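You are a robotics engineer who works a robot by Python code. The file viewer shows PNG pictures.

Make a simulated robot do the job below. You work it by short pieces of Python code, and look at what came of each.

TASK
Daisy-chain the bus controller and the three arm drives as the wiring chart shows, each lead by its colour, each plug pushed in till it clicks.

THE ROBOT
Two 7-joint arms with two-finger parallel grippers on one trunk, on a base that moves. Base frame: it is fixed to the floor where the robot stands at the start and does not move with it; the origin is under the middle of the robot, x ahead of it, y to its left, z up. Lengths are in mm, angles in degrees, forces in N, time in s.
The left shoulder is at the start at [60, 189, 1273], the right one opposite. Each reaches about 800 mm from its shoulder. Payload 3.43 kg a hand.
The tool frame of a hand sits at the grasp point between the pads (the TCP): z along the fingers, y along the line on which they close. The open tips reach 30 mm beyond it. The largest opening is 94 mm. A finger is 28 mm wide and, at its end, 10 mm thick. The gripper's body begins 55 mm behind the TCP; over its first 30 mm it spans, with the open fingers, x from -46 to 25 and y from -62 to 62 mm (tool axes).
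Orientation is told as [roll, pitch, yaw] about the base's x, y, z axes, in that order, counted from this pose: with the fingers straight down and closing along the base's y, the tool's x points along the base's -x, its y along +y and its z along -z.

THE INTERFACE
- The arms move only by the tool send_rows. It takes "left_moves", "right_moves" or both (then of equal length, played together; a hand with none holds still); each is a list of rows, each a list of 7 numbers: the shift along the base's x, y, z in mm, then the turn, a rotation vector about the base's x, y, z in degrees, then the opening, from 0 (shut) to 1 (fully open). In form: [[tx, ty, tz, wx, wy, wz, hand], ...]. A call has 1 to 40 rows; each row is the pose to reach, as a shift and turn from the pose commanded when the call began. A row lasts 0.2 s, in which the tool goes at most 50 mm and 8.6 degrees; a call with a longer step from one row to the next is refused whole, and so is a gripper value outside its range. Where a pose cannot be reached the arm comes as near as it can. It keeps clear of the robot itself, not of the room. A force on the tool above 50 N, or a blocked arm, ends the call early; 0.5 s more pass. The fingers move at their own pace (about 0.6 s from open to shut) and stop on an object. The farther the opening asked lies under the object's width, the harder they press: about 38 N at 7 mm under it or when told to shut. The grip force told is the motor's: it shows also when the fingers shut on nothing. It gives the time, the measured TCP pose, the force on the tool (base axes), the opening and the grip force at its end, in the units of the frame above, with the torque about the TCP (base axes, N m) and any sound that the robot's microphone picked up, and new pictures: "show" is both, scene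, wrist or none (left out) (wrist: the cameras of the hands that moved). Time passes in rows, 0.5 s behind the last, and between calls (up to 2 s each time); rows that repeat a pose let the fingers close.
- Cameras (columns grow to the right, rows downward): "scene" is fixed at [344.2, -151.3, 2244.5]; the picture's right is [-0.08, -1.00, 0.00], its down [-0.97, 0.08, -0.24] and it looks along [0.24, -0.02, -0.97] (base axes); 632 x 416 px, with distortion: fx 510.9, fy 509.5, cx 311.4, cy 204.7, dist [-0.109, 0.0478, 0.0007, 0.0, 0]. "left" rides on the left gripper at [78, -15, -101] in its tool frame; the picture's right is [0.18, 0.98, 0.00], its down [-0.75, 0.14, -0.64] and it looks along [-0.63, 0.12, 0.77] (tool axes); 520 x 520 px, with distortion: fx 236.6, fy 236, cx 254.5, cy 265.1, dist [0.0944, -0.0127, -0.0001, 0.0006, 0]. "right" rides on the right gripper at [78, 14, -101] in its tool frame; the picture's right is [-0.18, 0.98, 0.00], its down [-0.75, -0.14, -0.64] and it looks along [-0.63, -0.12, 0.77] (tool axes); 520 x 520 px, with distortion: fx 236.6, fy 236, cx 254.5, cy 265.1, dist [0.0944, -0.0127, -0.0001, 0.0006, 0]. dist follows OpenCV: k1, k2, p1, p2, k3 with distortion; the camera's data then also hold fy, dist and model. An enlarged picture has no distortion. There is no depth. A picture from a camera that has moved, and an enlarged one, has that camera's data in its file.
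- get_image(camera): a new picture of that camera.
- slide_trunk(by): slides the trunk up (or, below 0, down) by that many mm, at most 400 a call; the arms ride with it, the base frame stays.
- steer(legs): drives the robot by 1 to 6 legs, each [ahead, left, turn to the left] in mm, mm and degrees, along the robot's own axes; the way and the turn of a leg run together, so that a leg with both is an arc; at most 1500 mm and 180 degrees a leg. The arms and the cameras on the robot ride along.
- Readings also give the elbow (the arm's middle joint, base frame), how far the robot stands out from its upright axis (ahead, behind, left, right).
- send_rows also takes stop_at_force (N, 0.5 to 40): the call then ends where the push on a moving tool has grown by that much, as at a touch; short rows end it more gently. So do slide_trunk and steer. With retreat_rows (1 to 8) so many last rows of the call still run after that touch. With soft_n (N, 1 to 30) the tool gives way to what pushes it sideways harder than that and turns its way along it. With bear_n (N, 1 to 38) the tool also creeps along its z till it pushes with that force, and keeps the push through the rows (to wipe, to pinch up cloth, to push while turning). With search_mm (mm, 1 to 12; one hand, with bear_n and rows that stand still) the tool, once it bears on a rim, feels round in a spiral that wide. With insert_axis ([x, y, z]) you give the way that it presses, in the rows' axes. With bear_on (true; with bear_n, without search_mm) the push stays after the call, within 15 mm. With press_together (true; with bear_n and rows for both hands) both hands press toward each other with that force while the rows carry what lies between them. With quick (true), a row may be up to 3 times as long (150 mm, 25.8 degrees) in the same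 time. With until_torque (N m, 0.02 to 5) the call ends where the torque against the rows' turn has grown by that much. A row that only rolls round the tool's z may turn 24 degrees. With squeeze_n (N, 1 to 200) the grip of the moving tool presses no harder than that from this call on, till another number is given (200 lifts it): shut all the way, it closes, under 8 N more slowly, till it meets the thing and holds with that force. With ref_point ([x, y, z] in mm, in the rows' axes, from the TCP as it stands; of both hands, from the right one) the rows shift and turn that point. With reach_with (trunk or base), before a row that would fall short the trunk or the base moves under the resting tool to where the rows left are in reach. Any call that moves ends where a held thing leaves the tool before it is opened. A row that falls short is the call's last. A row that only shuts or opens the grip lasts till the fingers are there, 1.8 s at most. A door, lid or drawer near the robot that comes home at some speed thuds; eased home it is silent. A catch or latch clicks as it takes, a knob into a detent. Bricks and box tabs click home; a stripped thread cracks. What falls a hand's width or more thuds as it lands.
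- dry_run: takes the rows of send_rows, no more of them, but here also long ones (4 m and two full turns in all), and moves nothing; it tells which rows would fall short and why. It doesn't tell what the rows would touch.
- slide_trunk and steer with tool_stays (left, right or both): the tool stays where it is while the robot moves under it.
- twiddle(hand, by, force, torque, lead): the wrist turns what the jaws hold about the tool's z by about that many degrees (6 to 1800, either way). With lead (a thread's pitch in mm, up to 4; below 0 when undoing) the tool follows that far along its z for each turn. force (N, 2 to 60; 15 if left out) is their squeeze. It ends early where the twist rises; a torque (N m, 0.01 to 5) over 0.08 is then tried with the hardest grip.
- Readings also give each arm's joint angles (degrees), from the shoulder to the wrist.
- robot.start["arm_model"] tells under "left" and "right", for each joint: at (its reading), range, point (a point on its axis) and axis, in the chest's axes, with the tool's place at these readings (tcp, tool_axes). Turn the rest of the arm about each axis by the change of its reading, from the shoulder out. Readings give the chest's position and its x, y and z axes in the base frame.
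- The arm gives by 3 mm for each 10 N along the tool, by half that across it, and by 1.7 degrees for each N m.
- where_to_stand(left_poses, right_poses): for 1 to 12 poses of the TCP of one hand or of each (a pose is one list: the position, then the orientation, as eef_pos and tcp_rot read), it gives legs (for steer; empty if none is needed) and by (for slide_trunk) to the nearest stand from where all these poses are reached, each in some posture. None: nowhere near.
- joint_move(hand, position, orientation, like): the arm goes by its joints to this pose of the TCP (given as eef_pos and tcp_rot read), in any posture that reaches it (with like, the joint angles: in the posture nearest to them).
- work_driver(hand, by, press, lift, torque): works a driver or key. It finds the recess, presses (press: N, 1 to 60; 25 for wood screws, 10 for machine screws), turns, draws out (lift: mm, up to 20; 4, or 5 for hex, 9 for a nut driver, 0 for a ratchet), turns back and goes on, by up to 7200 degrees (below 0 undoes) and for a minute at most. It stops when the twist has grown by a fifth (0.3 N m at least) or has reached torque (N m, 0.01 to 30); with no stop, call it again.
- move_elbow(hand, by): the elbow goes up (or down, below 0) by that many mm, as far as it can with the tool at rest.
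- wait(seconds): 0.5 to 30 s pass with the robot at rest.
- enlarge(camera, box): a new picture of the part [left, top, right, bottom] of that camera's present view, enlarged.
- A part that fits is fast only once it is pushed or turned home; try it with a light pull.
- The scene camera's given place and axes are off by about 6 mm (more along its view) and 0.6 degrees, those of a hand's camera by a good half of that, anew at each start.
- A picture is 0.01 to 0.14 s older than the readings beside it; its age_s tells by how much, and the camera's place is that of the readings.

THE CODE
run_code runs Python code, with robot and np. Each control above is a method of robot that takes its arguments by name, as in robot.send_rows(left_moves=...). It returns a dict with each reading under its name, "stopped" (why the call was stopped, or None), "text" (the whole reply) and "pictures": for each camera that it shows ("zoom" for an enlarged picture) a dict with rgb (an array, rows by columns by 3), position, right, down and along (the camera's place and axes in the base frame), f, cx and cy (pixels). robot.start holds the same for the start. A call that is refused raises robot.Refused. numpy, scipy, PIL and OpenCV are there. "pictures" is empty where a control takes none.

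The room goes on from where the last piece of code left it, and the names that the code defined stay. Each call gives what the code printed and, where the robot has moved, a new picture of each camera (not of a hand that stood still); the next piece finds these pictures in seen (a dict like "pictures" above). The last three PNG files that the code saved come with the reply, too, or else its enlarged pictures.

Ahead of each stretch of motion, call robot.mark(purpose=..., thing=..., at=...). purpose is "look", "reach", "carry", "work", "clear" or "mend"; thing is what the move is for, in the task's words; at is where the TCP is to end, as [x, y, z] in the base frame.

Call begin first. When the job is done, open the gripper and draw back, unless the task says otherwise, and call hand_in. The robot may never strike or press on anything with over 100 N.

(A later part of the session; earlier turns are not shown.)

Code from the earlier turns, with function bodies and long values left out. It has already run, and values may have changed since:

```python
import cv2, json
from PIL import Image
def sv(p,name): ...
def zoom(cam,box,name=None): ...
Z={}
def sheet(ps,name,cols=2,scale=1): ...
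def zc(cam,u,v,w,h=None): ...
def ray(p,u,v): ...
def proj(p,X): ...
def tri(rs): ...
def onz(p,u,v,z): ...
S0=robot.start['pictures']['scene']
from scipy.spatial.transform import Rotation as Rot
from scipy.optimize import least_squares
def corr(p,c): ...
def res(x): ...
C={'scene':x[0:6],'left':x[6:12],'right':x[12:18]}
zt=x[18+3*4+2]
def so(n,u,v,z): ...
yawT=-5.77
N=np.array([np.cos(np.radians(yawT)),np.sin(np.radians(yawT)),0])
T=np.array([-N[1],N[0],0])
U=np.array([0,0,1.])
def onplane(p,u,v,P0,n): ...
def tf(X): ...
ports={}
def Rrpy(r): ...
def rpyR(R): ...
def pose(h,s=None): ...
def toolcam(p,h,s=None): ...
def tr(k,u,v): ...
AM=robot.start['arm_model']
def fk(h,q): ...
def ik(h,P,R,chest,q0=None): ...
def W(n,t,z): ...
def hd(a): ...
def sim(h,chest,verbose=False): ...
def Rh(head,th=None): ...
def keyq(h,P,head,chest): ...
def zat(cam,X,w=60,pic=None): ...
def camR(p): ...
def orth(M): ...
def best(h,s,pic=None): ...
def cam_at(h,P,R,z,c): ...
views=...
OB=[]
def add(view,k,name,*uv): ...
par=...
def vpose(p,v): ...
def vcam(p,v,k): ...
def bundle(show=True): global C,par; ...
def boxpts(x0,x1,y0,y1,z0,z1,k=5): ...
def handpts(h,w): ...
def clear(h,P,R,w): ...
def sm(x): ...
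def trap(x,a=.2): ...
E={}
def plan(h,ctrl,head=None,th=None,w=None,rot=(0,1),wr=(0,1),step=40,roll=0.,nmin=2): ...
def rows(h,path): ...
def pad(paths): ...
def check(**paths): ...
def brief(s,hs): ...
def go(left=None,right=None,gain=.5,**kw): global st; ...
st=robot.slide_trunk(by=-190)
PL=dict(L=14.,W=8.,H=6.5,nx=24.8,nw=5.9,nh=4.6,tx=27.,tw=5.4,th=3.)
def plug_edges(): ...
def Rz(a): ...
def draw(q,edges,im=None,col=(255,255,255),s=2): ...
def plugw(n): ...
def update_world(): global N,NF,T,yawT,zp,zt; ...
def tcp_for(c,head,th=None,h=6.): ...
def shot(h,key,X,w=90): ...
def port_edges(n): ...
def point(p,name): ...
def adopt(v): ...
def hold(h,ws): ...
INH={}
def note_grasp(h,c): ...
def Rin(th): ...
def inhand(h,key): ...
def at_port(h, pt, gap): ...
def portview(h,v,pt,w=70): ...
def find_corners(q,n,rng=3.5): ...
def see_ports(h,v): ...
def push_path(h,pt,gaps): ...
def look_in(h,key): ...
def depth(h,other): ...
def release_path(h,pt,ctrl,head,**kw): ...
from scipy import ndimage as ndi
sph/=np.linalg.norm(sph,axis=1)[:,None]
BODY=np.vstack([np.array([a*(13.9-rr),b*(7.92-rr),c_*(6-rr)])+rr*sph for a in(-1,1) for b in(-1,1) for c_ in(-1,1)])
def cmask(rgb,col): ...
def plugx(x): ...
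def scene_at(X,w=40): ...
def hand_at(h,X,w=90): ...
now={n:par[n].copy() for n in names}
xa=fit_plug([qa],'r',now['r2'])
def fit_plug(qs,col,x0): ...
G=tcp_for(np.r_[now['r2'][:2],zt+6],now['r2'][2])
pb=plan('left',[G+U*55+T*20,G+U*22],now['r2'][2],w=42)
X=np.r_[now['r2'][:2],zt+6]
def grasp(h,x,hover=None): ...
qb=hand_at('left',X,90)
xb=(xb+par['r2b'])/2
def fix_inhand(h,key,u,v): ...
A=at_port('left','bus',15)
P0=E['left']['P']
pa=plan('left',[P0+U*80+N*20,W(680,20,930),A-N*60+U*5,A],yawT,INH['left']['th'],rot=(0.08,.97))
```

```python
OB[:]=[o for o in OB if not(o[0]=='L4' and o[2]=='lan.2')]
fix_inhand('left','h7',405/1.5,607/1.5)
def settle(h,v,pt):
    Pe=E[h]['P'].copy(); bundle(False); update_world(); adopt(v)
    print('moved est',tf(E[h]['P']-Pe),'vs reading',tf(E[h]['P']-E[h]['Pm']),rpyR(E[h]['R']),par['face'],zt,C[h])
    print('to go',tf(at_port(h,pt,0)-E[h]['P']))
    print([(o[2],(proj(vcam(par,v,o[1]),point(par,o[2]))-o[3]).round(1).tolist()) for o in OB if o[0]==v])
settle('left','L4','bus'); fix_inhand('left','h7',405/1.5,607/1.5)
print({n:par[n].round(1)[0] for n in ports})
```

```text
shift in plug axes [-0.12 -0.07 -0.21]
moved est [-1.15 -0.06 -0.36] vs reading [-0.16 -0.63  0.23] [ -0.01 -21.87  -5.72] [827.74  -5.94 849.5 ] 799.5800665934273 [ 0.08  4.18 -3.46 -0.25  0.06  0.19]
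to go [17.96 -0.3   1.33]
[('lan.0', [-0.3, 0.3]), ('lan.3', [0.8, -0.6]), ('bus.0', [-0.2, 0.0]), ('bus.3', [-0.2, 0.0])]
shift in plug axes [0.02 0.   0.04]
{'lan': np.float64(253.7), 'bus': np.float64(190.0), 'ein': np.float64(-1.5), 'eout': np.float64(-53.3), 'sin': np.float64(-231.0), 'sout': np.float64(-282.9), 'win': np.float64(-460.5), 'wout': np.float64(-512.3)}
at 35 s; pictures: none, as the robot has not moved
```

```python
def insert(h,pt,other):
    robot.mark(purpose="work",thing=THING,at=at_port(h,pt,-14).tolist())
    go(**{h:push_path(h,pt,[11,6,2,-1,-4,-7,-10,-12.5,-14.5,-16,-17.3,-18.5])},stop_at_force=22,gain=0); depth(h,other)
    return 'snap' in st['text'] and not st['stopped']
def tug(h,pt,other):
    go(**{h:push_path(h,pt,[-14,-10.8])},gain=0); depth(h,other)
THING="red plug into CONTROLLER BUS"
if insert('left','bus','lan'): tug('left','bus','lan')
look_in('left','h8')
```

```text
t 37.5 stopped None | ["left joints allow a turn about the tool's z of: [140.0, -200.0]", 'heard: snap']
left pos [817.5, 106.5, 876.3] rot [0.2, -21.4, -6.0] F(n,t,z) [-10.02   4.49   1.2 ] M [0.09, 0.18, 0.11] w 14.7 38.1 q [8.7, 56.7, -14.1, 99.3, 16.9, 18.0, -29.7]
  off (n,t,z) [-3.02  0.51 -0.57] deg [0.16 0.6  0.01]
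body front to face (reading) -2.179482820869225 corner shift [ 0.6  -0.05]
t 38.2 stopped None | ["left joints allow a turn about the tool's z of: [140.0, -200.0]"]
left pos [817.0, 106.5, 875.8] rot [0.3, -22.4, -6.3] F(n,t,z) [ 8.53  3.1  -1.5 ] M [0.01, -0.19, 0.12] w 14.7 38.3 q [8.9, 55.7, -13.7, 101.1, 19.9, 15.8, -33.0]
  off (n,t,z) [ 4.2   0.58 -1.16] deg [ 0.21 -0.41 -0.11]
body front to face (reading) -2.1885482653010513 corner shift [ 0.6 -0.1]
at 38 s; pictures: scene, left, b.png
```

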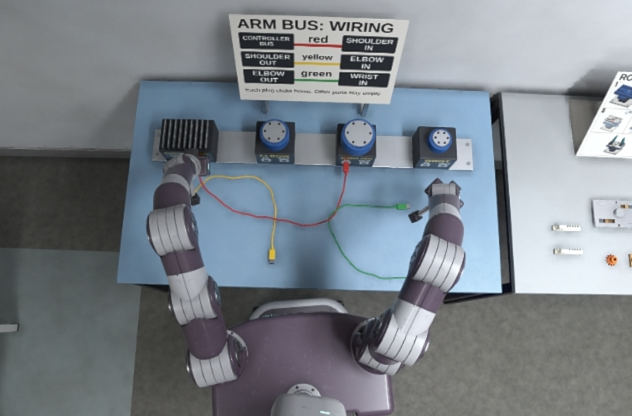

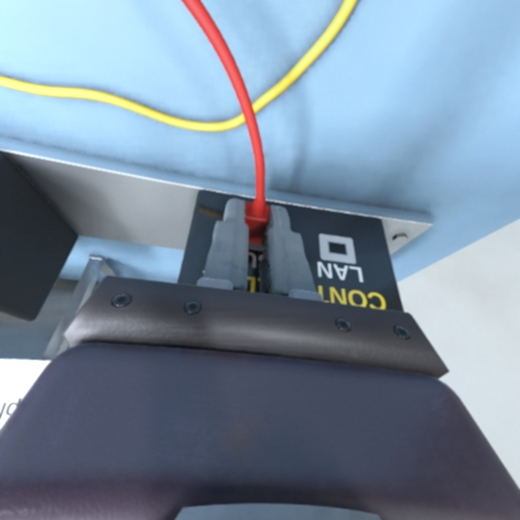

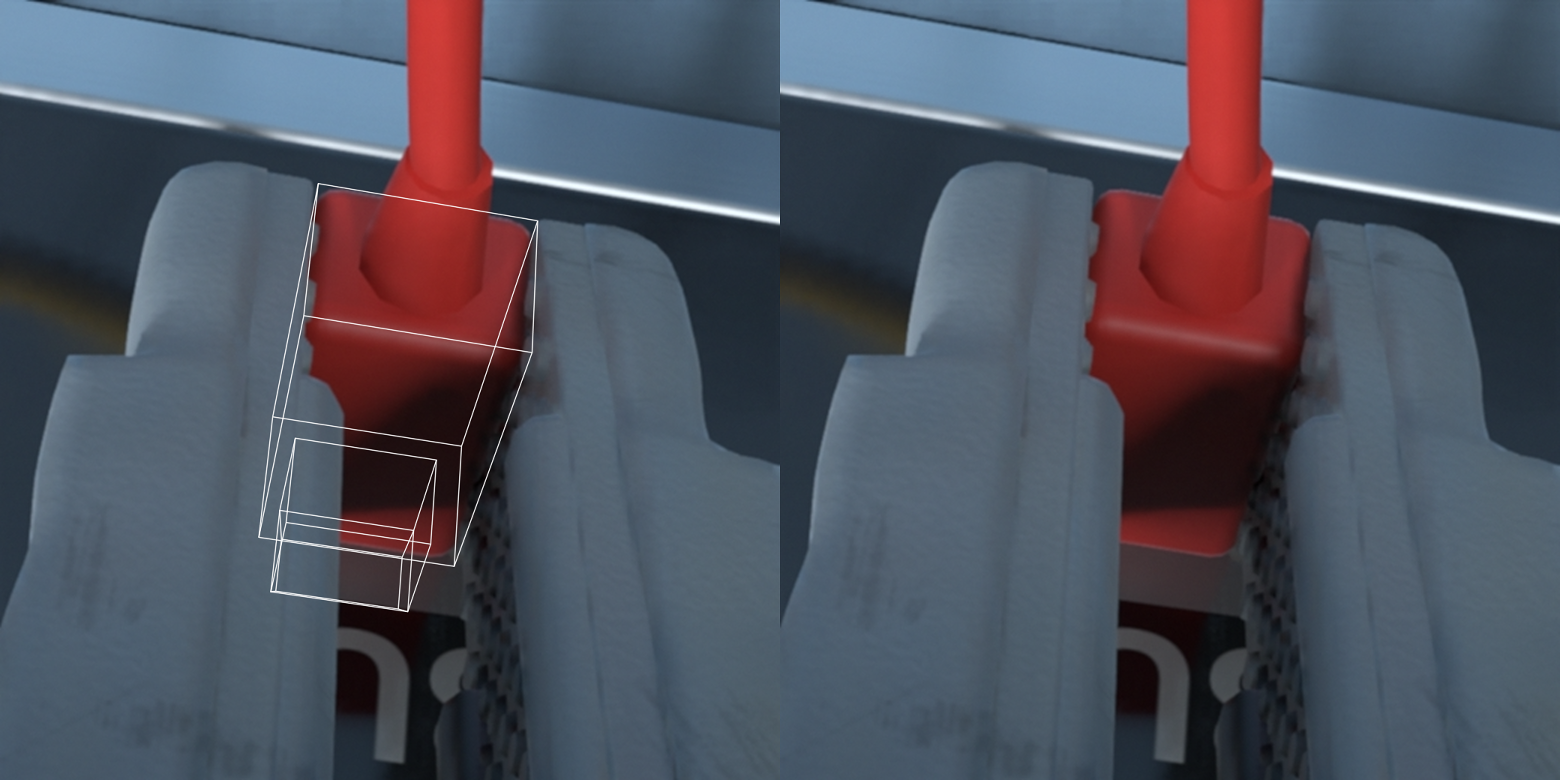

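```python
def release_path(h,pt,ctrl,head,gap=-13,**kw):
    R=Rh(yawT,INH[h]['th']); P=at_port(h,pt,gap); keep=E[h]
    pre=[(P,R,20,yawT),(P,R,42,yawT)]
    E[h]=dict(P=P,R=R,w=42,head=yawT); p=plan(h,[P+U*45-N*25]+ctrl,head,**kw); E[h]=keep
    return pre+p
Wt=W(660,115,920)
pa=release_path('left','bus',[W(720,170,945),Wt],yawT-55,rot=(.25,1)); check(left=pa)
print([tf(p[0]).round().tolist() for p in pa])
robot.mark(purpose="clear",thing="red plug in CONTROLLER BUS",at=Wt.tolist())
go(left=pa)
sv(zoom('scene',[250,145,460,290]),'a.png')
X=onz(corr(S0,C['scene']),403,207,zt+6); qa=scene_at(X); now['g1']=fit_plug([qa],'g',[X[0],X[1],-90])
Image.fromarray(draw(qa,plugx(now['g1']),s=1)).save('b.png'); sv(zc('scene',335,215,60),'c.png')
```

```text
left 13 rows; clearance devices/table [ 3.45 44.51] end [129.8   87.36]
every row is in reach
[[800.0, 190.0, 877.0], [800.0, 190.0, 877.0], [798.0, 190.0, 881.0], [791.0, 189.0, 890.0], [778.0, 186.0, 905.0], [761.0, 181.0, 917.0], [742.0, 172.0, 925.0], [723.0, 162.0, 929.0], [704.0, 150.0, 930.0], [687.0, 137.0, 928.0], [672.0, 125.0, 924.0], [663.0, 118.0, 921.0], [660.0, 115.0, 920.0]]
t 41.5 stopped None | ["left joints allow a turn about the tool's z of: [50.0, -280.0]"]
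left pos [668.3, 45.3, 919.5] rot [-0.1, -21.9, -61.1] F(n,t,z) [-0.11  0.09  0.1 ] M [0.0, 0.01, 0.03] w 41.8 0.1 q [11.5, 34.9, -7.8, 125.8, 47.8, 28.7, -115.1]
  off (n,t,z) [-0.17 -0.66 -1.03] deg [ 0.02  0.17 -0.13]
plug [ 667.34 -469.22  -93.69] table frame [ 712.32 -397.63] -87.8 median res 0.06
at 41 s; pictures: scene, left, a.png, b.png, c.png
```

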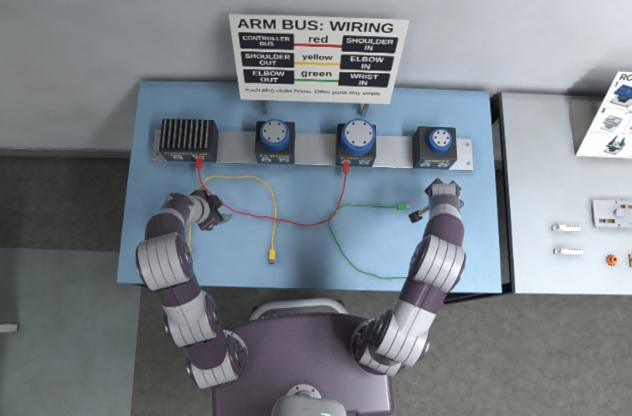

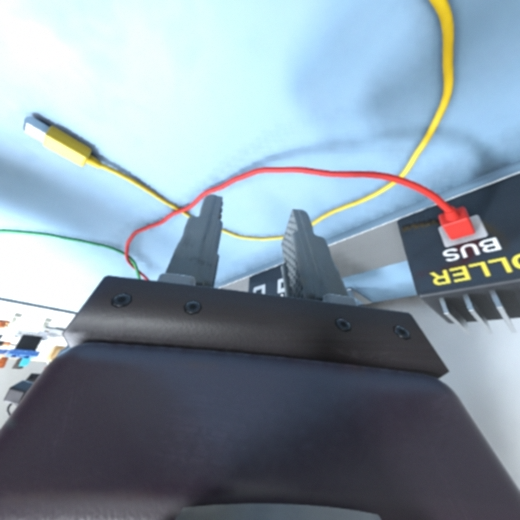

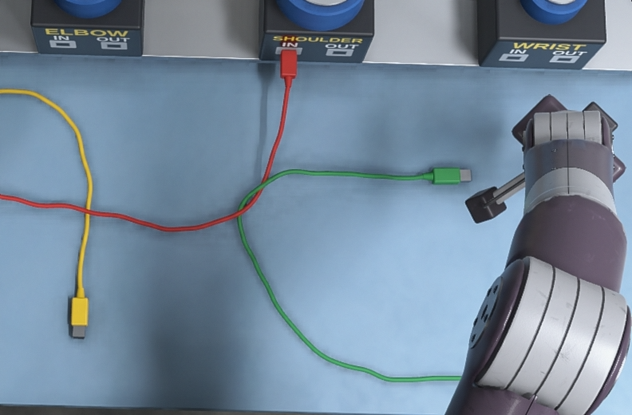

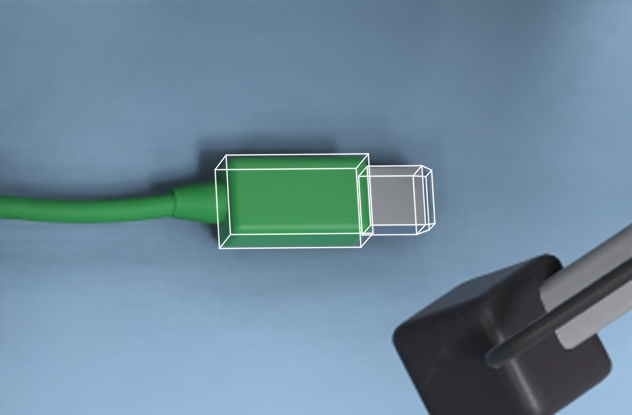

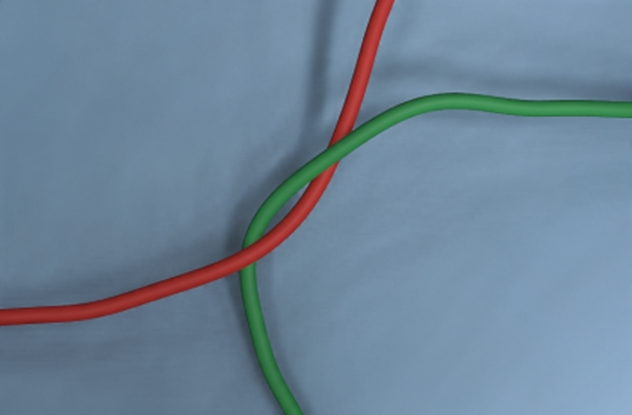

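```python
def reach(h,n,col,ctrl=None,head=None,**kw):
    x=now[n]; head=x[2] if head is None else head; G=tcp_for(np.r_[x[:2],zt+6],head)
    p=plan(h,(ctrl or [])+[G+U*65,G+U*22],head,w=42,**kw); check(**{h:p}); return p,G
def hover_fit(h,n,col):
    X=np.r_[now[n][:2],zt+6]; q=hand_at(h,X,90); xb=fit_plug([q],col,now[n]); print('vs scene',xb-now[n])
    Image.fromarray(draw(q,plugx(xb))).save('a.png'); return xb
p,G=reach('right','g1','g')
robot.mark(purpose="reach",thing="green lead's plug",at=G.tolist())
go(right=p)
see_ports('right','R7')
if 'R7' in views: bundle(False); update_world(); adopt('R7'); print(par['V.R7'],zt)
xb=hover_fit('right','g1','g')
```

```text
right 7 rows; clearance devices/table [72.63 23.5 ] end [73.92 23.5 ]
every row is in reach
t 43.3 stopped None | ["right joints allow a turn about the tool's z of: [60.0, -300.0]"]
right pos [671.5, -453.6, 855.9] rot [-0.3, -22.3, -93.5] F(n,t,z) [-0.07 -1.21  0.4 ] M [0.02, 0.03, -0.03] w 41.9 0.2 q [6.3, 16.7, 54.6, 74.0, -36.2, 39.6, 116.3]
  off (n,t,z) [2.58 2.13 0.36] deg [-0.23  0.26  0.03]
[0. 0. 0. 0. 0. 0.] 799.5800777671784
plug [ 665.4  -472.83  -93.84] table frame [ 710.77 -401.42] -87.9 median res 0.14
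vs scene [-1.93 -3.6  -0.15]
at 43 s; pictures: scene, right, a.png
```

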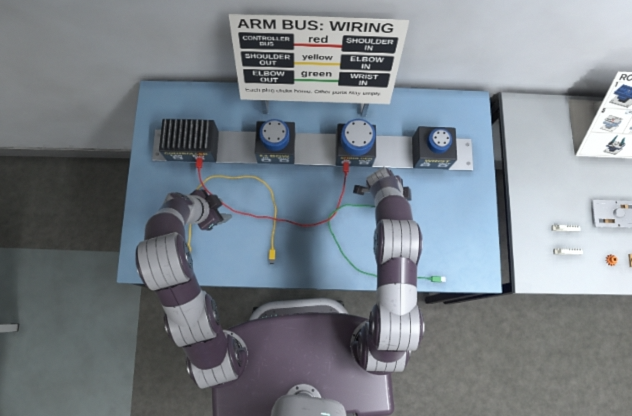

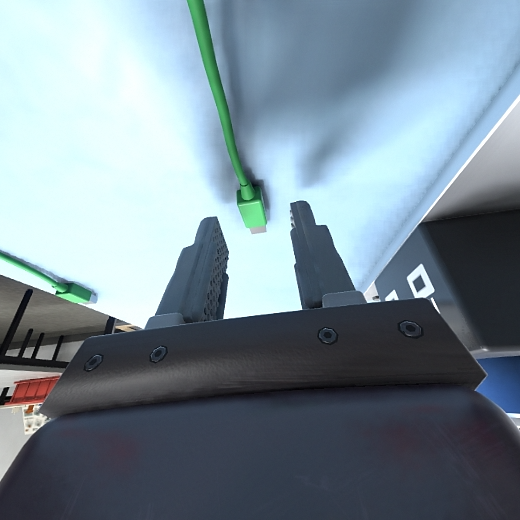

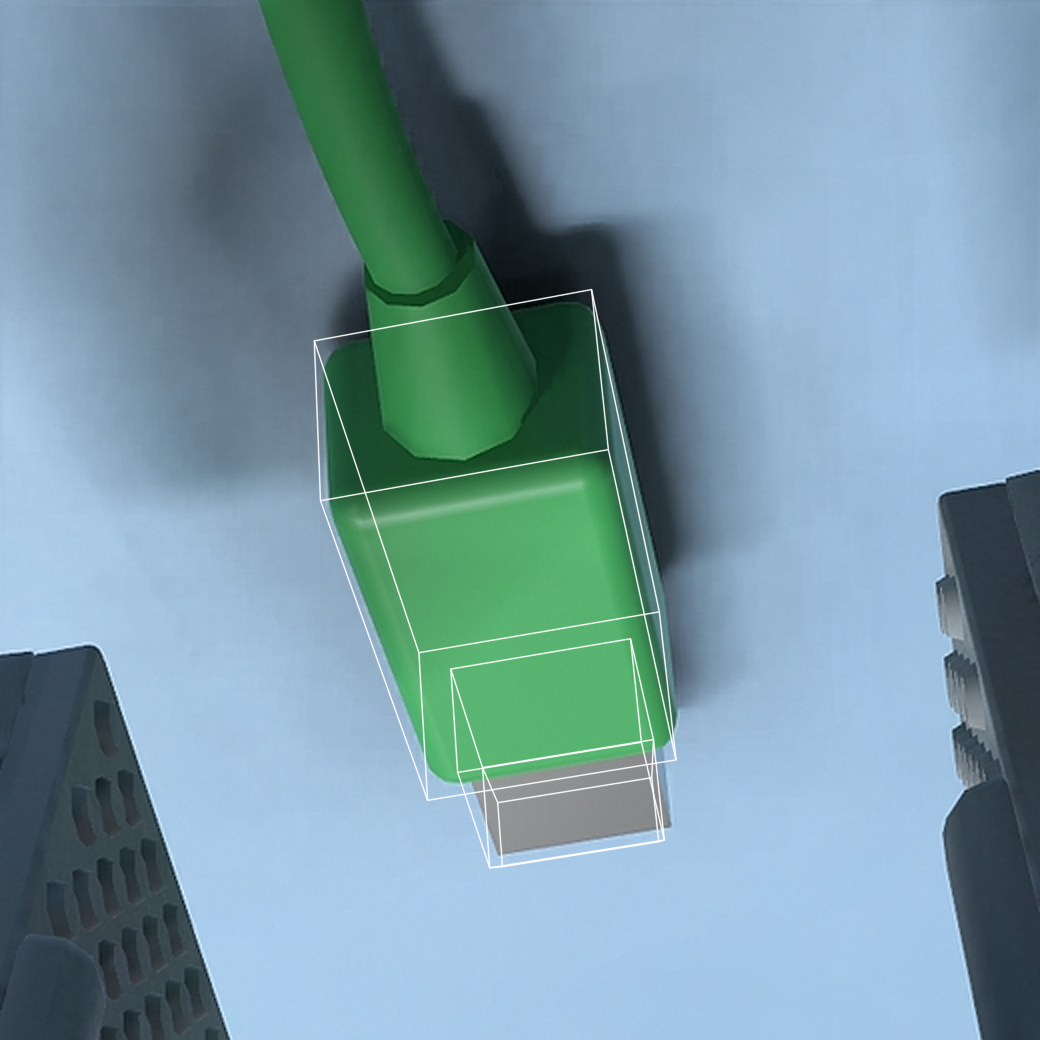

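```python
def locate(h,n,l,r):
    e=E[h]; X=np.r_[now[n][:2],zt+6]; z=hand_at(h,X,90); Pp=2*e['P']-e['Pm']
    def f(v):
        P=e['Pm']+v[:3]; x=now[n]+v[3:]; q=cam_at(h,P,e['R'],z,C[h])
        pts=np.array([[par['nose'][0],s_*par['nw'][0],6+par['nose'][1]] for s_ in(1,-1)])@Rz(x[2]).T+[x[0],x[1],zt+6]
        return np.r_[(proj(q,pts)-np.array([l,r])/2).ravel(),v[:3]/.7,(P-Pp)/[1.8,1.8,.9],v[3:]/[.6,.6,1]]
    s=least_squares(f,np.zeros(6)); print('hand vs reading',s.x[:3],'plug',s.x[3:],'cost',round(s.cost,1))
    e['P']=e['Pm']+s.x[:3]; return now[n]+s.x[3:]
xb=locate('right','g1',(671,826),(498,855))
grasp('right',xb); look_in('right','h9')
```

```text
hand vs reading [-0.34  0.24 -0.58] plug [-0.02 -0.41  0.18] cost 2.5
t 45.3 stopped None | ["right joints allow a turn about the tool's z of: [60.0, -300.0]"]
right pos [668.5, -456.3, 834.4] rot [-0.1, -21.7, -93.4] F(n,t,z) [-0.92 -0.8   2.  ] M [-0.06, 0.03, -0.02] w 14.9 37.6 q [6.8, 18.9, 56.3, 72.7, -38.1, 37.0, 118.1]
  off (n,t,z) [ 0.11 -0.06  1.06] deg [0.25 0.05 0.03]
in hand {'c': array([-1.56,  0.  , 31.54]), 'th': np.float64(21.975200132296013)}
at 45 s; pictures: scene, right, b.png
```

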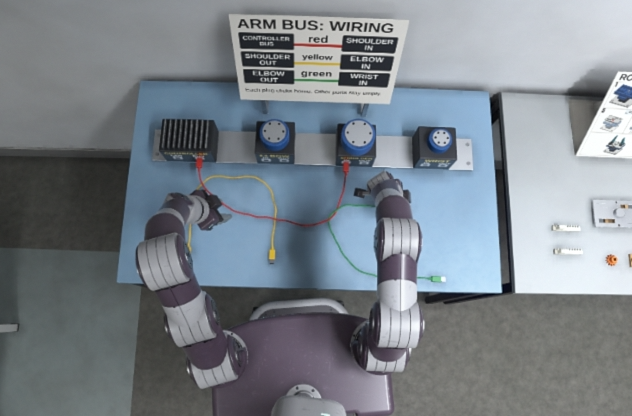

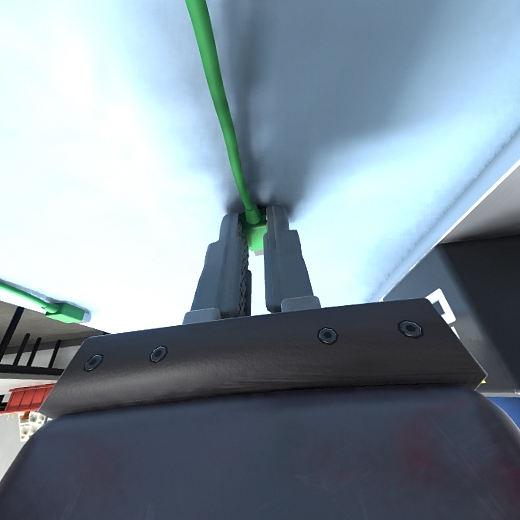

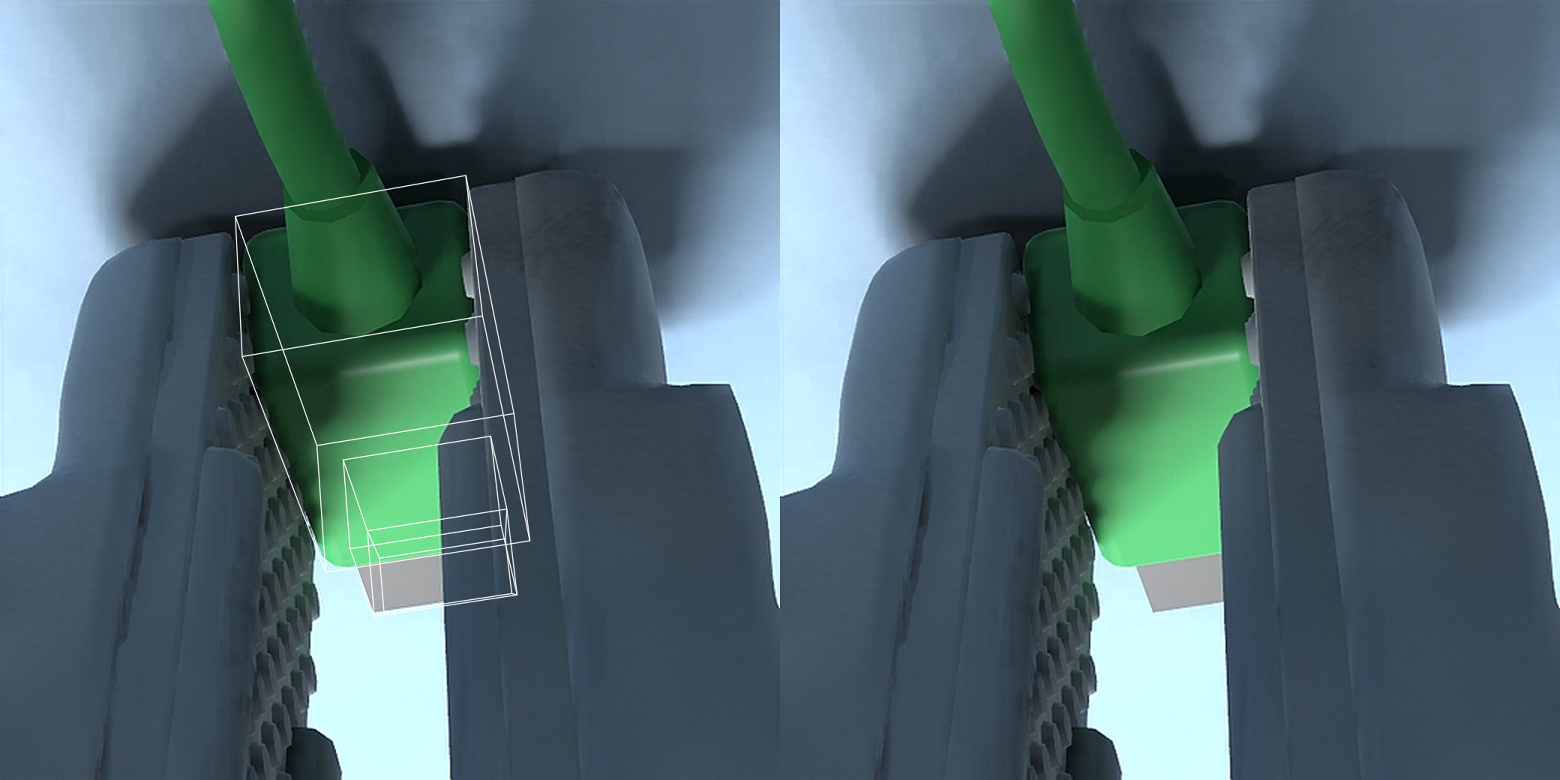

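```python
fix_inhand('right','h9',374/1.5,612/1.5)
A=at_port('right','eout',15); P0=E['right']['P']
pa=plan('right',[P0+U*110+N*20,W(760,-230,975),A-N*45+U*20,A],yawT,INH['right']['th'],rot=(0.03,.85)); check(right=pa)
print([tf(p[0]).round().tolist() for p in pa])
robot.mark(purpose="carry",thing="green lead's plug to ELBOW OUT",at=A.tolist())
go(right=pa,gain=.75)
see_ports('right','R8')
look_in('right','h10')
```

```text
shift in plug axes [-0.15 -0.02 -0.25]
right 16 rows; clearance devices/table [30.89  5.77] end [30.89 45.79]
every row is in reach
[[713.0, -385.0, 838.0], [715.0, -383.0, 851.0], [719.0, -377.0, 871.0], [725.0, -361.0, 894.0], [732.0, -334.0, 914.0], [736.0, -303.0, 926.0], [740.0, -270.0, 932.0], [742.0, -236.0, 934.0], [744.0, -203.0, 932.0], [745.0, -169.0, 927.0], [747.0, -136.0, 919.0], [749.0, -104.0, 909.0], [754.0, -77.0, 897.0], [761.0, -60.0, 887.0], [769.0, -54.0, 880.0], [773.0, -53.0, 878.0]]
t 49.5 stopped None | ["right joints allow a turn about the tool's z of: [120.0, -230.0]"]
right pos [763.5, -134.7, 880.3] rot [0.0, -21.6, -6.1] F(n,t,z) [-0.17 -0.32 -0.8 ] M [0.0, 0.01, 0.06] w 14.9 37.9 q [-27.4, 29.5, 38.5, 68.8, -26.3, 27.3, 55.3]
  off (n,t,z) [ 0.39 -1.82  1.88] deg [ 0.08  0.36 -0.26]
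ein {'0': (0.3, 0.39, 1.0), '1': (0.3, 0.39, 1.0), '2': (0.3, 0.41, 0.99), '3': (0.3, 0.41, 0.99)}
eout {'1': (0.2, 0.29, 0.97)}
sout {'0': (1.2, 0.19, 1.0), '3': (1.2, 0.21, 1.0)}
at 50 s; pictures: scene, right, b.png
```

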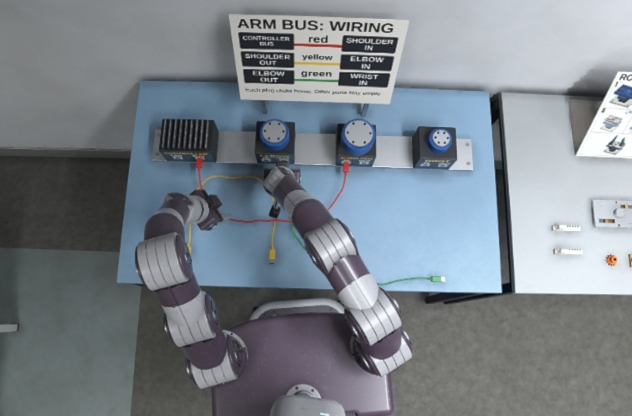

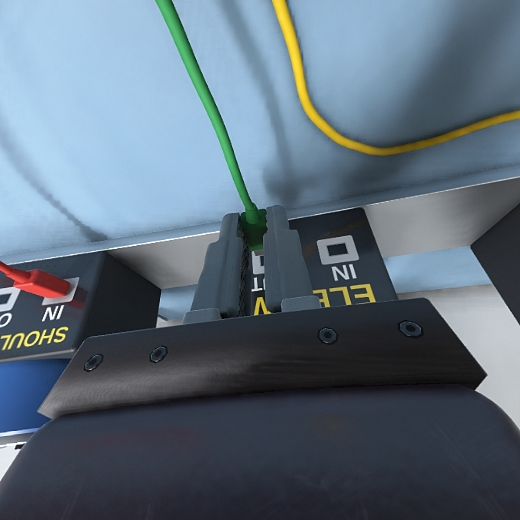

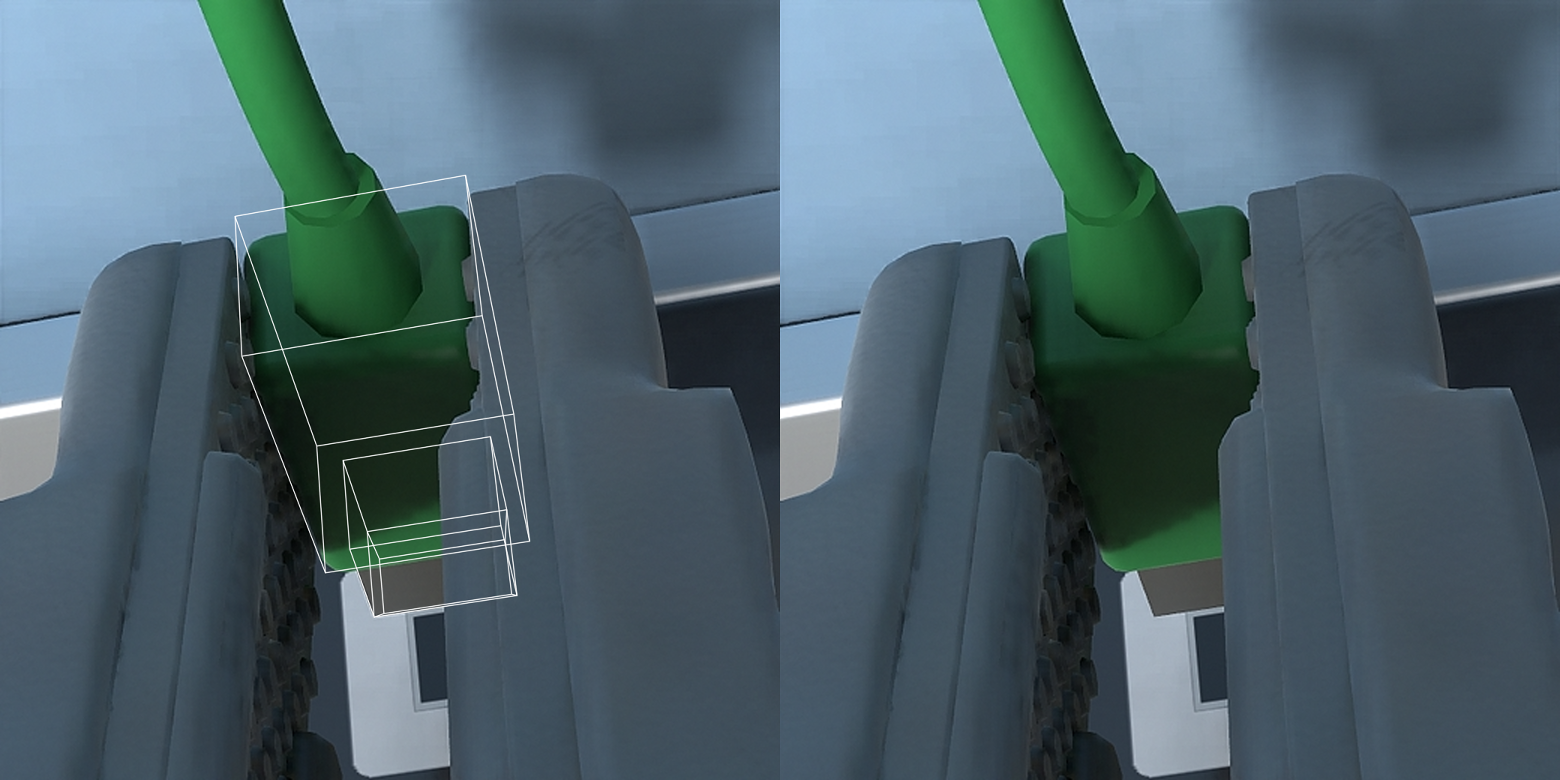

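```python
INH['right']['th']+=1.5
settle('right','R8','eout'); fix_inhand('right','h10',375/1.5,616/1.5); print(INH['right'])
THING="green plug into ELBOW OUT"
if insert('right','eout','ein'): tug('right','eout','ein')
look_in('right','h11')
```

```text
moved est [-0.32 -0.2  -0.12] vs reading [-0.42  0.25 -0.59] [ -0.02 -21.69  -6.16] [827.77  -5.93 849.53] 799.5907245571987 [-0.22 -1.24  4.04 -0.09 -0.57  0.25]
to go [14.3   1.47 -1.61]
[('ein.0', [-0.2, -0.1]), ('ein.1', [-0.1, -0.2]), ('ein.2', [0.1, -0.2]), ('ein.3', [-0.1, -0.0]), ('eout.1', [0.4, 0.5]), ('sout.0', [-0.1, -0.1]), ('sout.3', [-0.0, 0.1])]
shift in plug axes [ 0.24 -0.03  0.44]
{'c': array([-1.72, -0.05, 31.41]), 'th': np.float64(23.475200132296013)}
t 52.3 stopped None | ["right joints allow a turn about the tool's z of: [120.0, -230.0]", 'heard: snap']
right pos [789.8, -134.9, 877.6] rot [-0.3, -23.2, -5.7] F(n,t,z) [-9.63 -2.11  2.7 ] M [-0.02, 0.11, -0.03] w 14.9 38.3 q [-26.1, 34.9, 35.6, 63.6, -26.2, 28.5, 52.9]
  off (n,t,z) [-5.77  0.89  0.07] deg [-0.2   0.24  0.05]
body front to face (reading) 0.3783354052661707 corner shift [ 0.5  -0.25]
t 53.2 stopped None | ["right joints allow a turn about the tool's z of: [120.0, -230.0]"]
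right pos [790.1, -135.6, 878.0] rot [0.0, -24.1, -5.7] F(n,t,z) [ 8.02  0.23 -0.9 ] M [0.01, -0.2, 0.01] w 14.9 37.5 q [-26.4, 33.0, 37.3, 64.7, -28.6, 26.9, 55.4]
  off (n,t,z) [2.77 0.16 0.13] deg [-0.03 -0.61  0.21]
body front to face (reading) -0.8670735013103013 corner shift [-0.35  1.3 ]
at 53 s; pictures: scene, right, b.png
```

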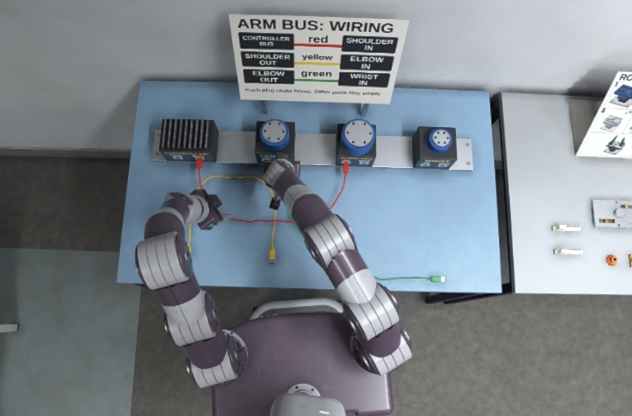

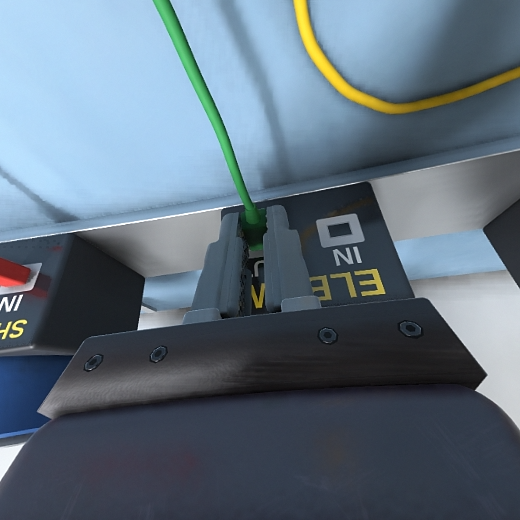

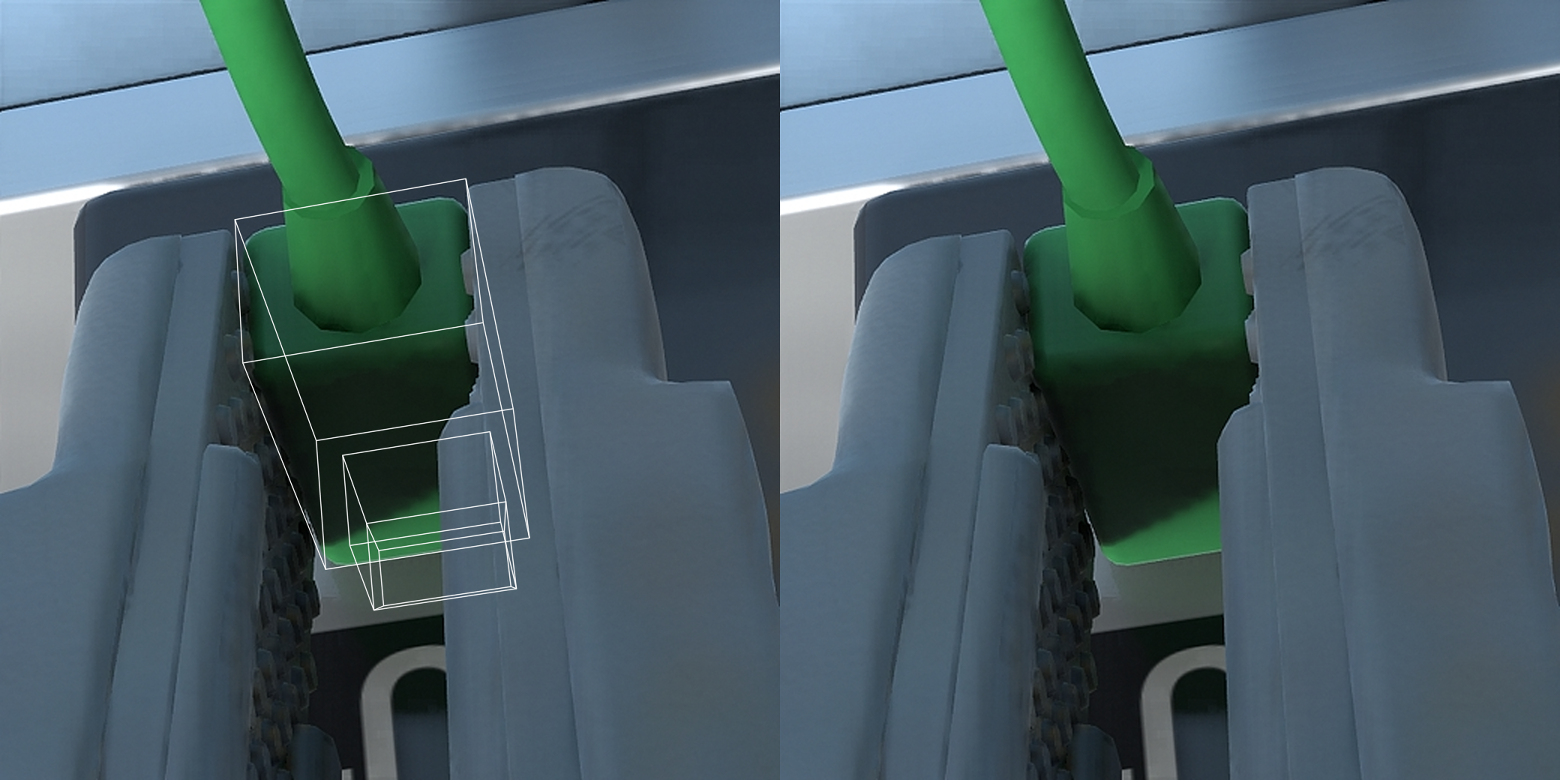

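```python
ims=[]
for n in ['g2','y2']:
    q=scene_at(np.r_[now[n][:2],zt+6]); now[n]=fit_plug([q],n[0],now[n]); ims.append(draw(q,plugx(now[n]),s=1))
sheet(ims,'a.png')
def chain(h,p,*segs):
    keep=E[h]; p=list(p)
    for a,kw in segs:
        P,R,w,hh=p[-1]; E[h]=dict(P=P,R=R,w=w,head=hh); p+=plan(h,*a,**kw)
    E[h]=keep; return p
def track(h,p):
    q=np.array(st[h+'_joint angles']); ch=np.array(st['chest position']); lo,hi=np.array(AM[h]['range']).T
    for i,(P,R,_,a) in enumerate(p):
        q0=q.copy()
        def f(q):
            pp,r,_=fk(h,q); return np.r_[pp+ch-P,np.degrees(Rot.from_matrix(r@R.T).as_rotvec())*3,(q-q0)*.02]
        s=least_squares(f,np.clip(q,lo+.01,hi-.01),bounds=(lo,hi)); q=s.x; print(i,tf(P).round(),round(a),q.round(),round(np.linalg.norm(s.fun[:6]),1))
x=now['g2']; G=tcp_for(np.r_[x[:2],zt+6],x[2])
pa=release_path('right','eout',[W(700,-100,970),G+U*120,G+U*22],x[2],rot=(.3,1))
A=at_port('right','win',15)
full=chain('right',pa,(([G],),{}),(([G+U*70+N*20,A-N*50,A],yawT),{}))
print(len(pa),len(full)); check(right=full[-40:]); track('right',full)
```

```text
plug [ 450.34 -542.88  -97.22] table frame [ 504.05 -493.42] -91.3 median res 0.22
plug [556.15 -85.76 174.28] table frame [562.04 -27.82] 180.2 median res 0.14
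22 37
right 37 rows; clearance devices/table [3.3 1.5] end [31.87 45.01]
every row is in reach
0 [800. -53. 878.] -6 [-26.  34.  37.  64. -27.  27.  54.] 0.0
1 [800. -53. 878.] -6 [-26.  34.  37.  64. -27.  27.  54.] 0.0
2 [798. -54. 881.] -6 [-26.  33.  37.  65. -27.  28.  54.] 0.0
3 [791. -55. 890.] -6 [-26.  31.  37.  67. -27.  28.  54.] 0.0
4 [779. -62. 903.] -6 [-26.  26.  39.  70. -27.  27.  55.] 0.0
5 [761. -77. 915.] -6 [-26.  20.  41.  76. -29.  26.  56.] 0.0
6 [ 739. -101.  926.] -6 [-25.  12.  44.  83. -30.  24.  57.] 0.0
7 [ 716. -130.  934.] -6 [-22.   5.  46.  90. -32.  21.  57.] 0.0
8 [ 693. -160.  938.] -8 [-20.  -3.  49.  97. -34.  19.  59.] 0.0
9 [ 672. -192.  941.] -13 [-18. -10.  53. 101. -38.  19.  65.] 0.0
10 [ 651. -224.  942.] -21 [-15. -17.  57. 104. -40.  21.  72.] 0.0
11 [ 631. -256.  941.] -29 [-11. -18.  54. 112. -46.  20.  82.] 0.0
12 [ 611. -289.  939.] -36 [ -7. -18.  50. 119. -53.  19.  92.] 0.0
13 [ 592. -321.  935.] -44 [ -1. -18.  47. 125. -60.  19. 101.] 0.0
14 [ 573. -354.  930.] -52 [  6. -18.  46. 128. -67.  18. 110.] 0.0
15 [ 555. -386.  923.] -59 [ 14. -18.  47. 130. -74.  17. 117.] 0.0
16 [ 537. -418.  913.] -67 [ 22. -18.  50. 129. -81.  16. 123.] 0.0
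17 [ 522. -446.  900.] -75 [ 30. -18.  55. 126. -86.  16. 128.] 0.0
18 [ 512. -466.  885.] -82 [ 34. -17.  60. 121. -86.  16. 132.] 0.0
19 [ 506. -477.  871.] -90 [ 36. -15.  64. 117. -85.  18. 136.] 0.0
20 [ 504. -480.  860.] -95 [ 36. -13.  66. 114. -83.  19. 140.] 0.0
21 [ 504. -480.  856.] -97 [ 36. -13.  66. 113. -82.  19. 141.] 0.0
22 [ 504. -480.  845.] -97 [ 36. -13.  70. 110. -84.  19. 143.] 0.0
23 [ 504. -480.  834.] -97 [ 36. -13.  74. 107. -86.  19. 145.] 0.0
24 [ 506. -480.  838.] -95 [ 36. -14.  73. 108. -87.  19. 144.] 0.0
25 [ 513. -480.  850.] -89 [ 36. -15.  71. 110. -89.  17. 140.] 0.0
26 [ 531. -478.  863.] -80 [ 35. -13.  66. 112. -91.  15. 134.] 0.0
27 [ 558. -476.  873.] -72 [ 34.  -9.  59. 113. -91.  14. 128.] 0.0
28 [ 586. -474.  879.] -64 [ 32.  -4.  54. 112. -93.  11. 123.] 0.0
29 [ 615. -471.  882.] -56 [ 31.   1.  49. 111. -94.   9. 117.] 0.0
30 [ 644. -469.  883.] -47 [ 30.   7.  42. 110. -96.   6. 112.] 0.0
31 [ 673. -467.  882.] -39 [ 30.  15.  34. 110. -98.   4. 107.] 0.0
32 [ 702. -464.  881.] -31 [  29.   25.   21.  112. -101.    1.  102.] 0.0
33 [ 731. -462.  880.] -23 [  29.   39.    0.  118. -116.   -3.  110.] 0.1
34 [ 754. -461.  878.] -14 [  29.   44.   -4.  115. -131.   -7.  118.] 0.0
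35 [ 767. -461.  878.] -8 [  29.   46.   -5.  111. -134.  -11.  115.] 0.0
36 [ 772. -461.  878.] -6 [  29.   46.   -6.  110. -135.  -12.  114.] 0.0
at 53 s; pictures: scene, a.png
```

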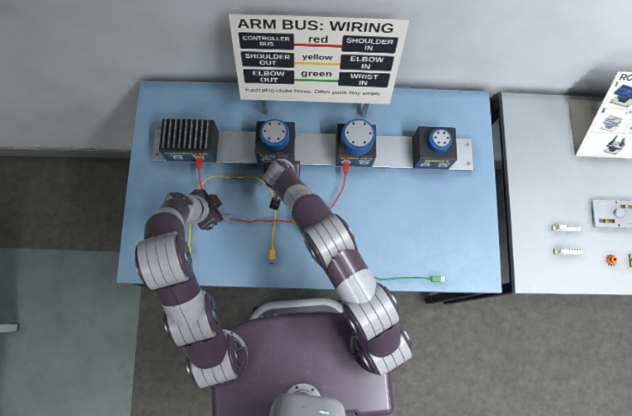

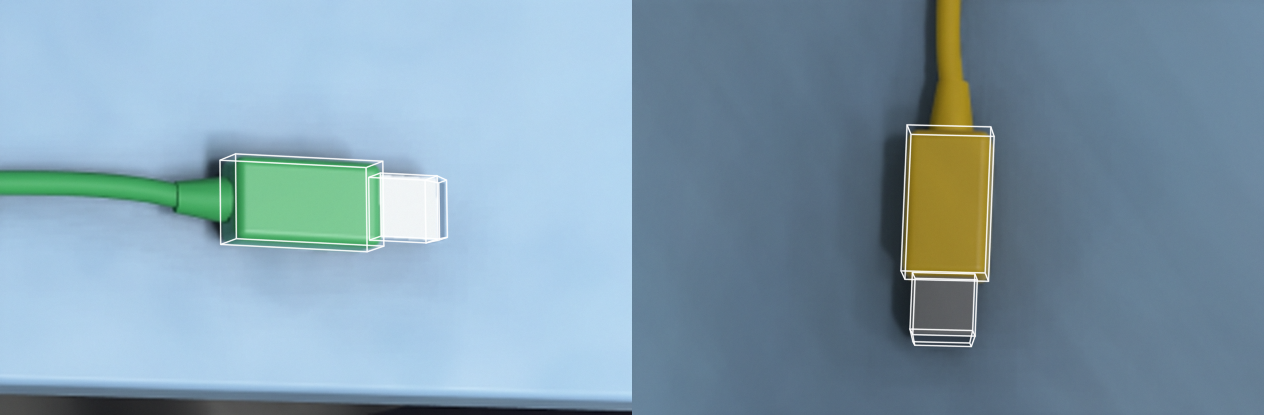

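```python
pa=release_path('right','eout',[W(730,-150,960),G+U*90+N*30,G+U*25],x[2],rot=(.25,1),step=45); check(right=pa)
robot.mark(purpose="clear",thing="green plug in ELBOW OUT",at=(G+U*25).tolist())
go(right=pa,gain=.75)
sv(zoom('scene',[170,145,400,295]),'a.png')
x=now['y2']; hy=x[2]-360; G=tcp_for(np.r_[x[:2],zt+6],hy)
pb=plan('left',[G+U*70,G+U*22],hy); A=at_port('left','sout',15)
check(left=chain('left',pb,(([G],),{})))
full=chain('left',pb,(([G],),{}),(([G+U*90,W(540,-250,950),A-N*90,A],yawT),{}),(([A+N*34],),{}))
print(len(pb),len(full)); check(left=full[::-2][::-1]); track('left',full)
```

```text
right 20 rows; clearance devices/table [ 3.3 26.5] end [274.43  26.5 ]
every row is in reach
t 58.0 stopped None | ["right joints allow a turn about the tool's z of: [40.0, -360.0]"]
right pos [451.0, -527.3, 858.0] rot [0.1, -22.2, -96.9] F(n,t,z) [-0.37 -0.34  0.  ] M [0.02, 0.0, -0.01] w 41.6 0.1 q [34.2, -6.9, 57.0, 119.4, -91.2, 19.5, 151.9]
  off (n,t,z) [-1.68  2.46 -1.39] deg [-0.2  -0.07  0.3 ]
left 20 rows; clearance devices/table [102.81   1.5 ] end [102.81   1.5 ]
every row is in reach
18 48
left 24 rows; clearance devices/table [-2.55  1.5 ] end [-2.55 44.52]
every row is in reach
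0 [659. 113. 919.] -62 [  11.   35.   -7.  125.   46.   30. -114.] 0.0
1 [657. 109. 919.] -67 [  11.   35.   -7.  124.   45.   31. -117.] 0.0
2 [653. 103. 918.] -74 [  10.   36.   -7.  123.   42.   34. -121.] 0.0
3 [647.  93. 917.] -83 [   9.   36.   -7.  122.   39.   36. -125.] 0.0
4 [641.  82. 915.] -91 [   7.   36.   -7.  122.   37.   38. -129.] 0.0
5 [633.  70. 913.] -99 [   5.   37.   -7.  122.   34.   40. -133.] 0.0
6 [626.  58. 911.] -107 [   3.   37.   -7.  121.   32.   41. -137.] 0.0
7 [619.  47. 908.] -115 [   1.   38.   -7.  121.   30.   42. -141.] 0.0
8 [613.  35. 905.] -123 [  -2.   38.   -7.  121.   28.   43. -144.] 0.0
9 [606.  23. 902.] -132 [  -4.   39.   -7.  120.   25.   44. -148.] 0.0
10 [599.  12. 898.] -140 [  -7.   40.   -7.  120.   23.   45. -151.] 0.0
11 [592.   1. 893.] -148 [ -10.   41.   -7.  119.   21.   45. -155.] 0.0
12 [586. -10. 886.] -156 [ -13.   42.   -6.  119.   19.   45. -158.] 0.0
13 [580. -19. 878.] -164 [ -16.   43.   -6.  118.   16.   45. -161.] 0.0
14 [577. -25. 869.] -172 [ -18.   44.   -6.  117.   13.   45. -165.] 0.0
15 [576. -27. 862.] -180 [ -20.   46.   -6.  116.   11.   45. -168.] 0.0
16 [575. -28. 858.] -184 [ -21.   47.   -5.  115.    9.   45. -170.] 0.0
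17 [575. -28. 856.] -186 [ -21.   47.   -5.  115.    8.   45. -171.] 0.0
18 [575. -28. 845.] -186 [ -21.   48.   -5.  115.    8.   43. -171.] 0.0
19 [575. -28. 834.] -186 [ -21.   50.   -4.  114.    9.   42. -172.] 0.0
20 [575. -28. 836.] -185 [ -21.   50.   -4.  114.    9.   42. -171.] 0.0
21 [575. -28. 841.] -182 [ -21.   49.   -5.  115.   10.   42. -170.] 0.0
22 [575. -30. 849.] -176 [ -20.   47.   -5.  116.   13.   43. -167.] 0.0
23 [574. -35. 859.] -169 [ -19.   46.   -5.  117.   16.   43. -163.] 0.0
24 [574. -43. 871.] -161 [ -19.   43.   -5.  119.   20.   43. -159.] 0.0
25 [573. -57. 882.] -153 [ -20.   41.   -6.  120.   24.   42. -153.] 0.0
26 [573. -74. 893.] -145 [ -22.   39.   -6.  121.   28.   41. -147.] 0.0
27 [574. -94. 901.] -137 [ -24.   38.   -6.  122.   33.   40. -140.] 0.0
28 [ 576. -114.  907.] -128 [ -26.   37.   -7.  123.   37.   38. -133.] 0.0
29 [ 580. -134.  911.] -120 [ -29.   37.   -7.  123.   40.   35. -126.] 0.0
30 [ 586. -155.  913.] -112 [ -32.   37.   -7.  122.   44.   32. -119.] 0.0
31 [ 593. -174.  914.] -104 [ -34.   37.   -8.  121.   46.   29. -110.] 0.0
32 [ 602. -193.  913.] -96 [ -37.   39.   -8.  119.   47.   26. -101.] 0.0
33 [ 614. -211.  911.] -88 [-39.  40.  -9. 117.  46.  23. -90.] 0.0
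34 [ 627. -227.  908.] -80 [-41.  43. -10. 114.  43.  20. -77.] 0.0
35 [ 642. -242.  904.] -71 [-43.  45. -10. 111.  36.  18. -61.] 0.0
36 [ 658. -254.  899.] -63 [-44.  48. -11. 107.  25.  17. -42.] 0.0
37 [ 676. -264.  894.] -55 [-45.  51. -12. 102.  13.  17. -22.] 0.0
38 [ 695. -272.  889.] -47 [-46.  55. -13.  97.   2.  19.  -3.] 0.0
39 [ 715. -277.  885.] -39 [-46.  59. -14.  92.  -7.  22.  13.] 0.0
40 [ 732. -280.  881.] -31 [-46.  62. -15.  86. -13.  26.  26.] 0.0
41 [ 746. -282.  879.] -23 [-47.  65. -15.  81. -17.  30.  37.] 0.0
42 [ 757. -283.  878.] -15 [-47.  68. -16.  75. -20.  35.  46.] 0.0
43 [ 766. -283.  877.] -10 [-47.  71. -17.  71. -21.  39.  51.] 0.0
44 [ 770. -283.  877.] -7 [-47.  72. -17.  68. -21.  42.  54.] 0.0
45 [ 772. -283.  877.] -6 [-47.  73. -17.  67. -21.  42.  55.] 0.0
46 [ 789. -283.  877.] -6 [-46.  77. -18.  60. -20.  46.  52.] 0.0
47 [ 806. -283.  877.] -6 [-45.  81. -19.  52. -18.  50.  48.] 0.0
at 58 s; pictures: scene, right, a.png
```

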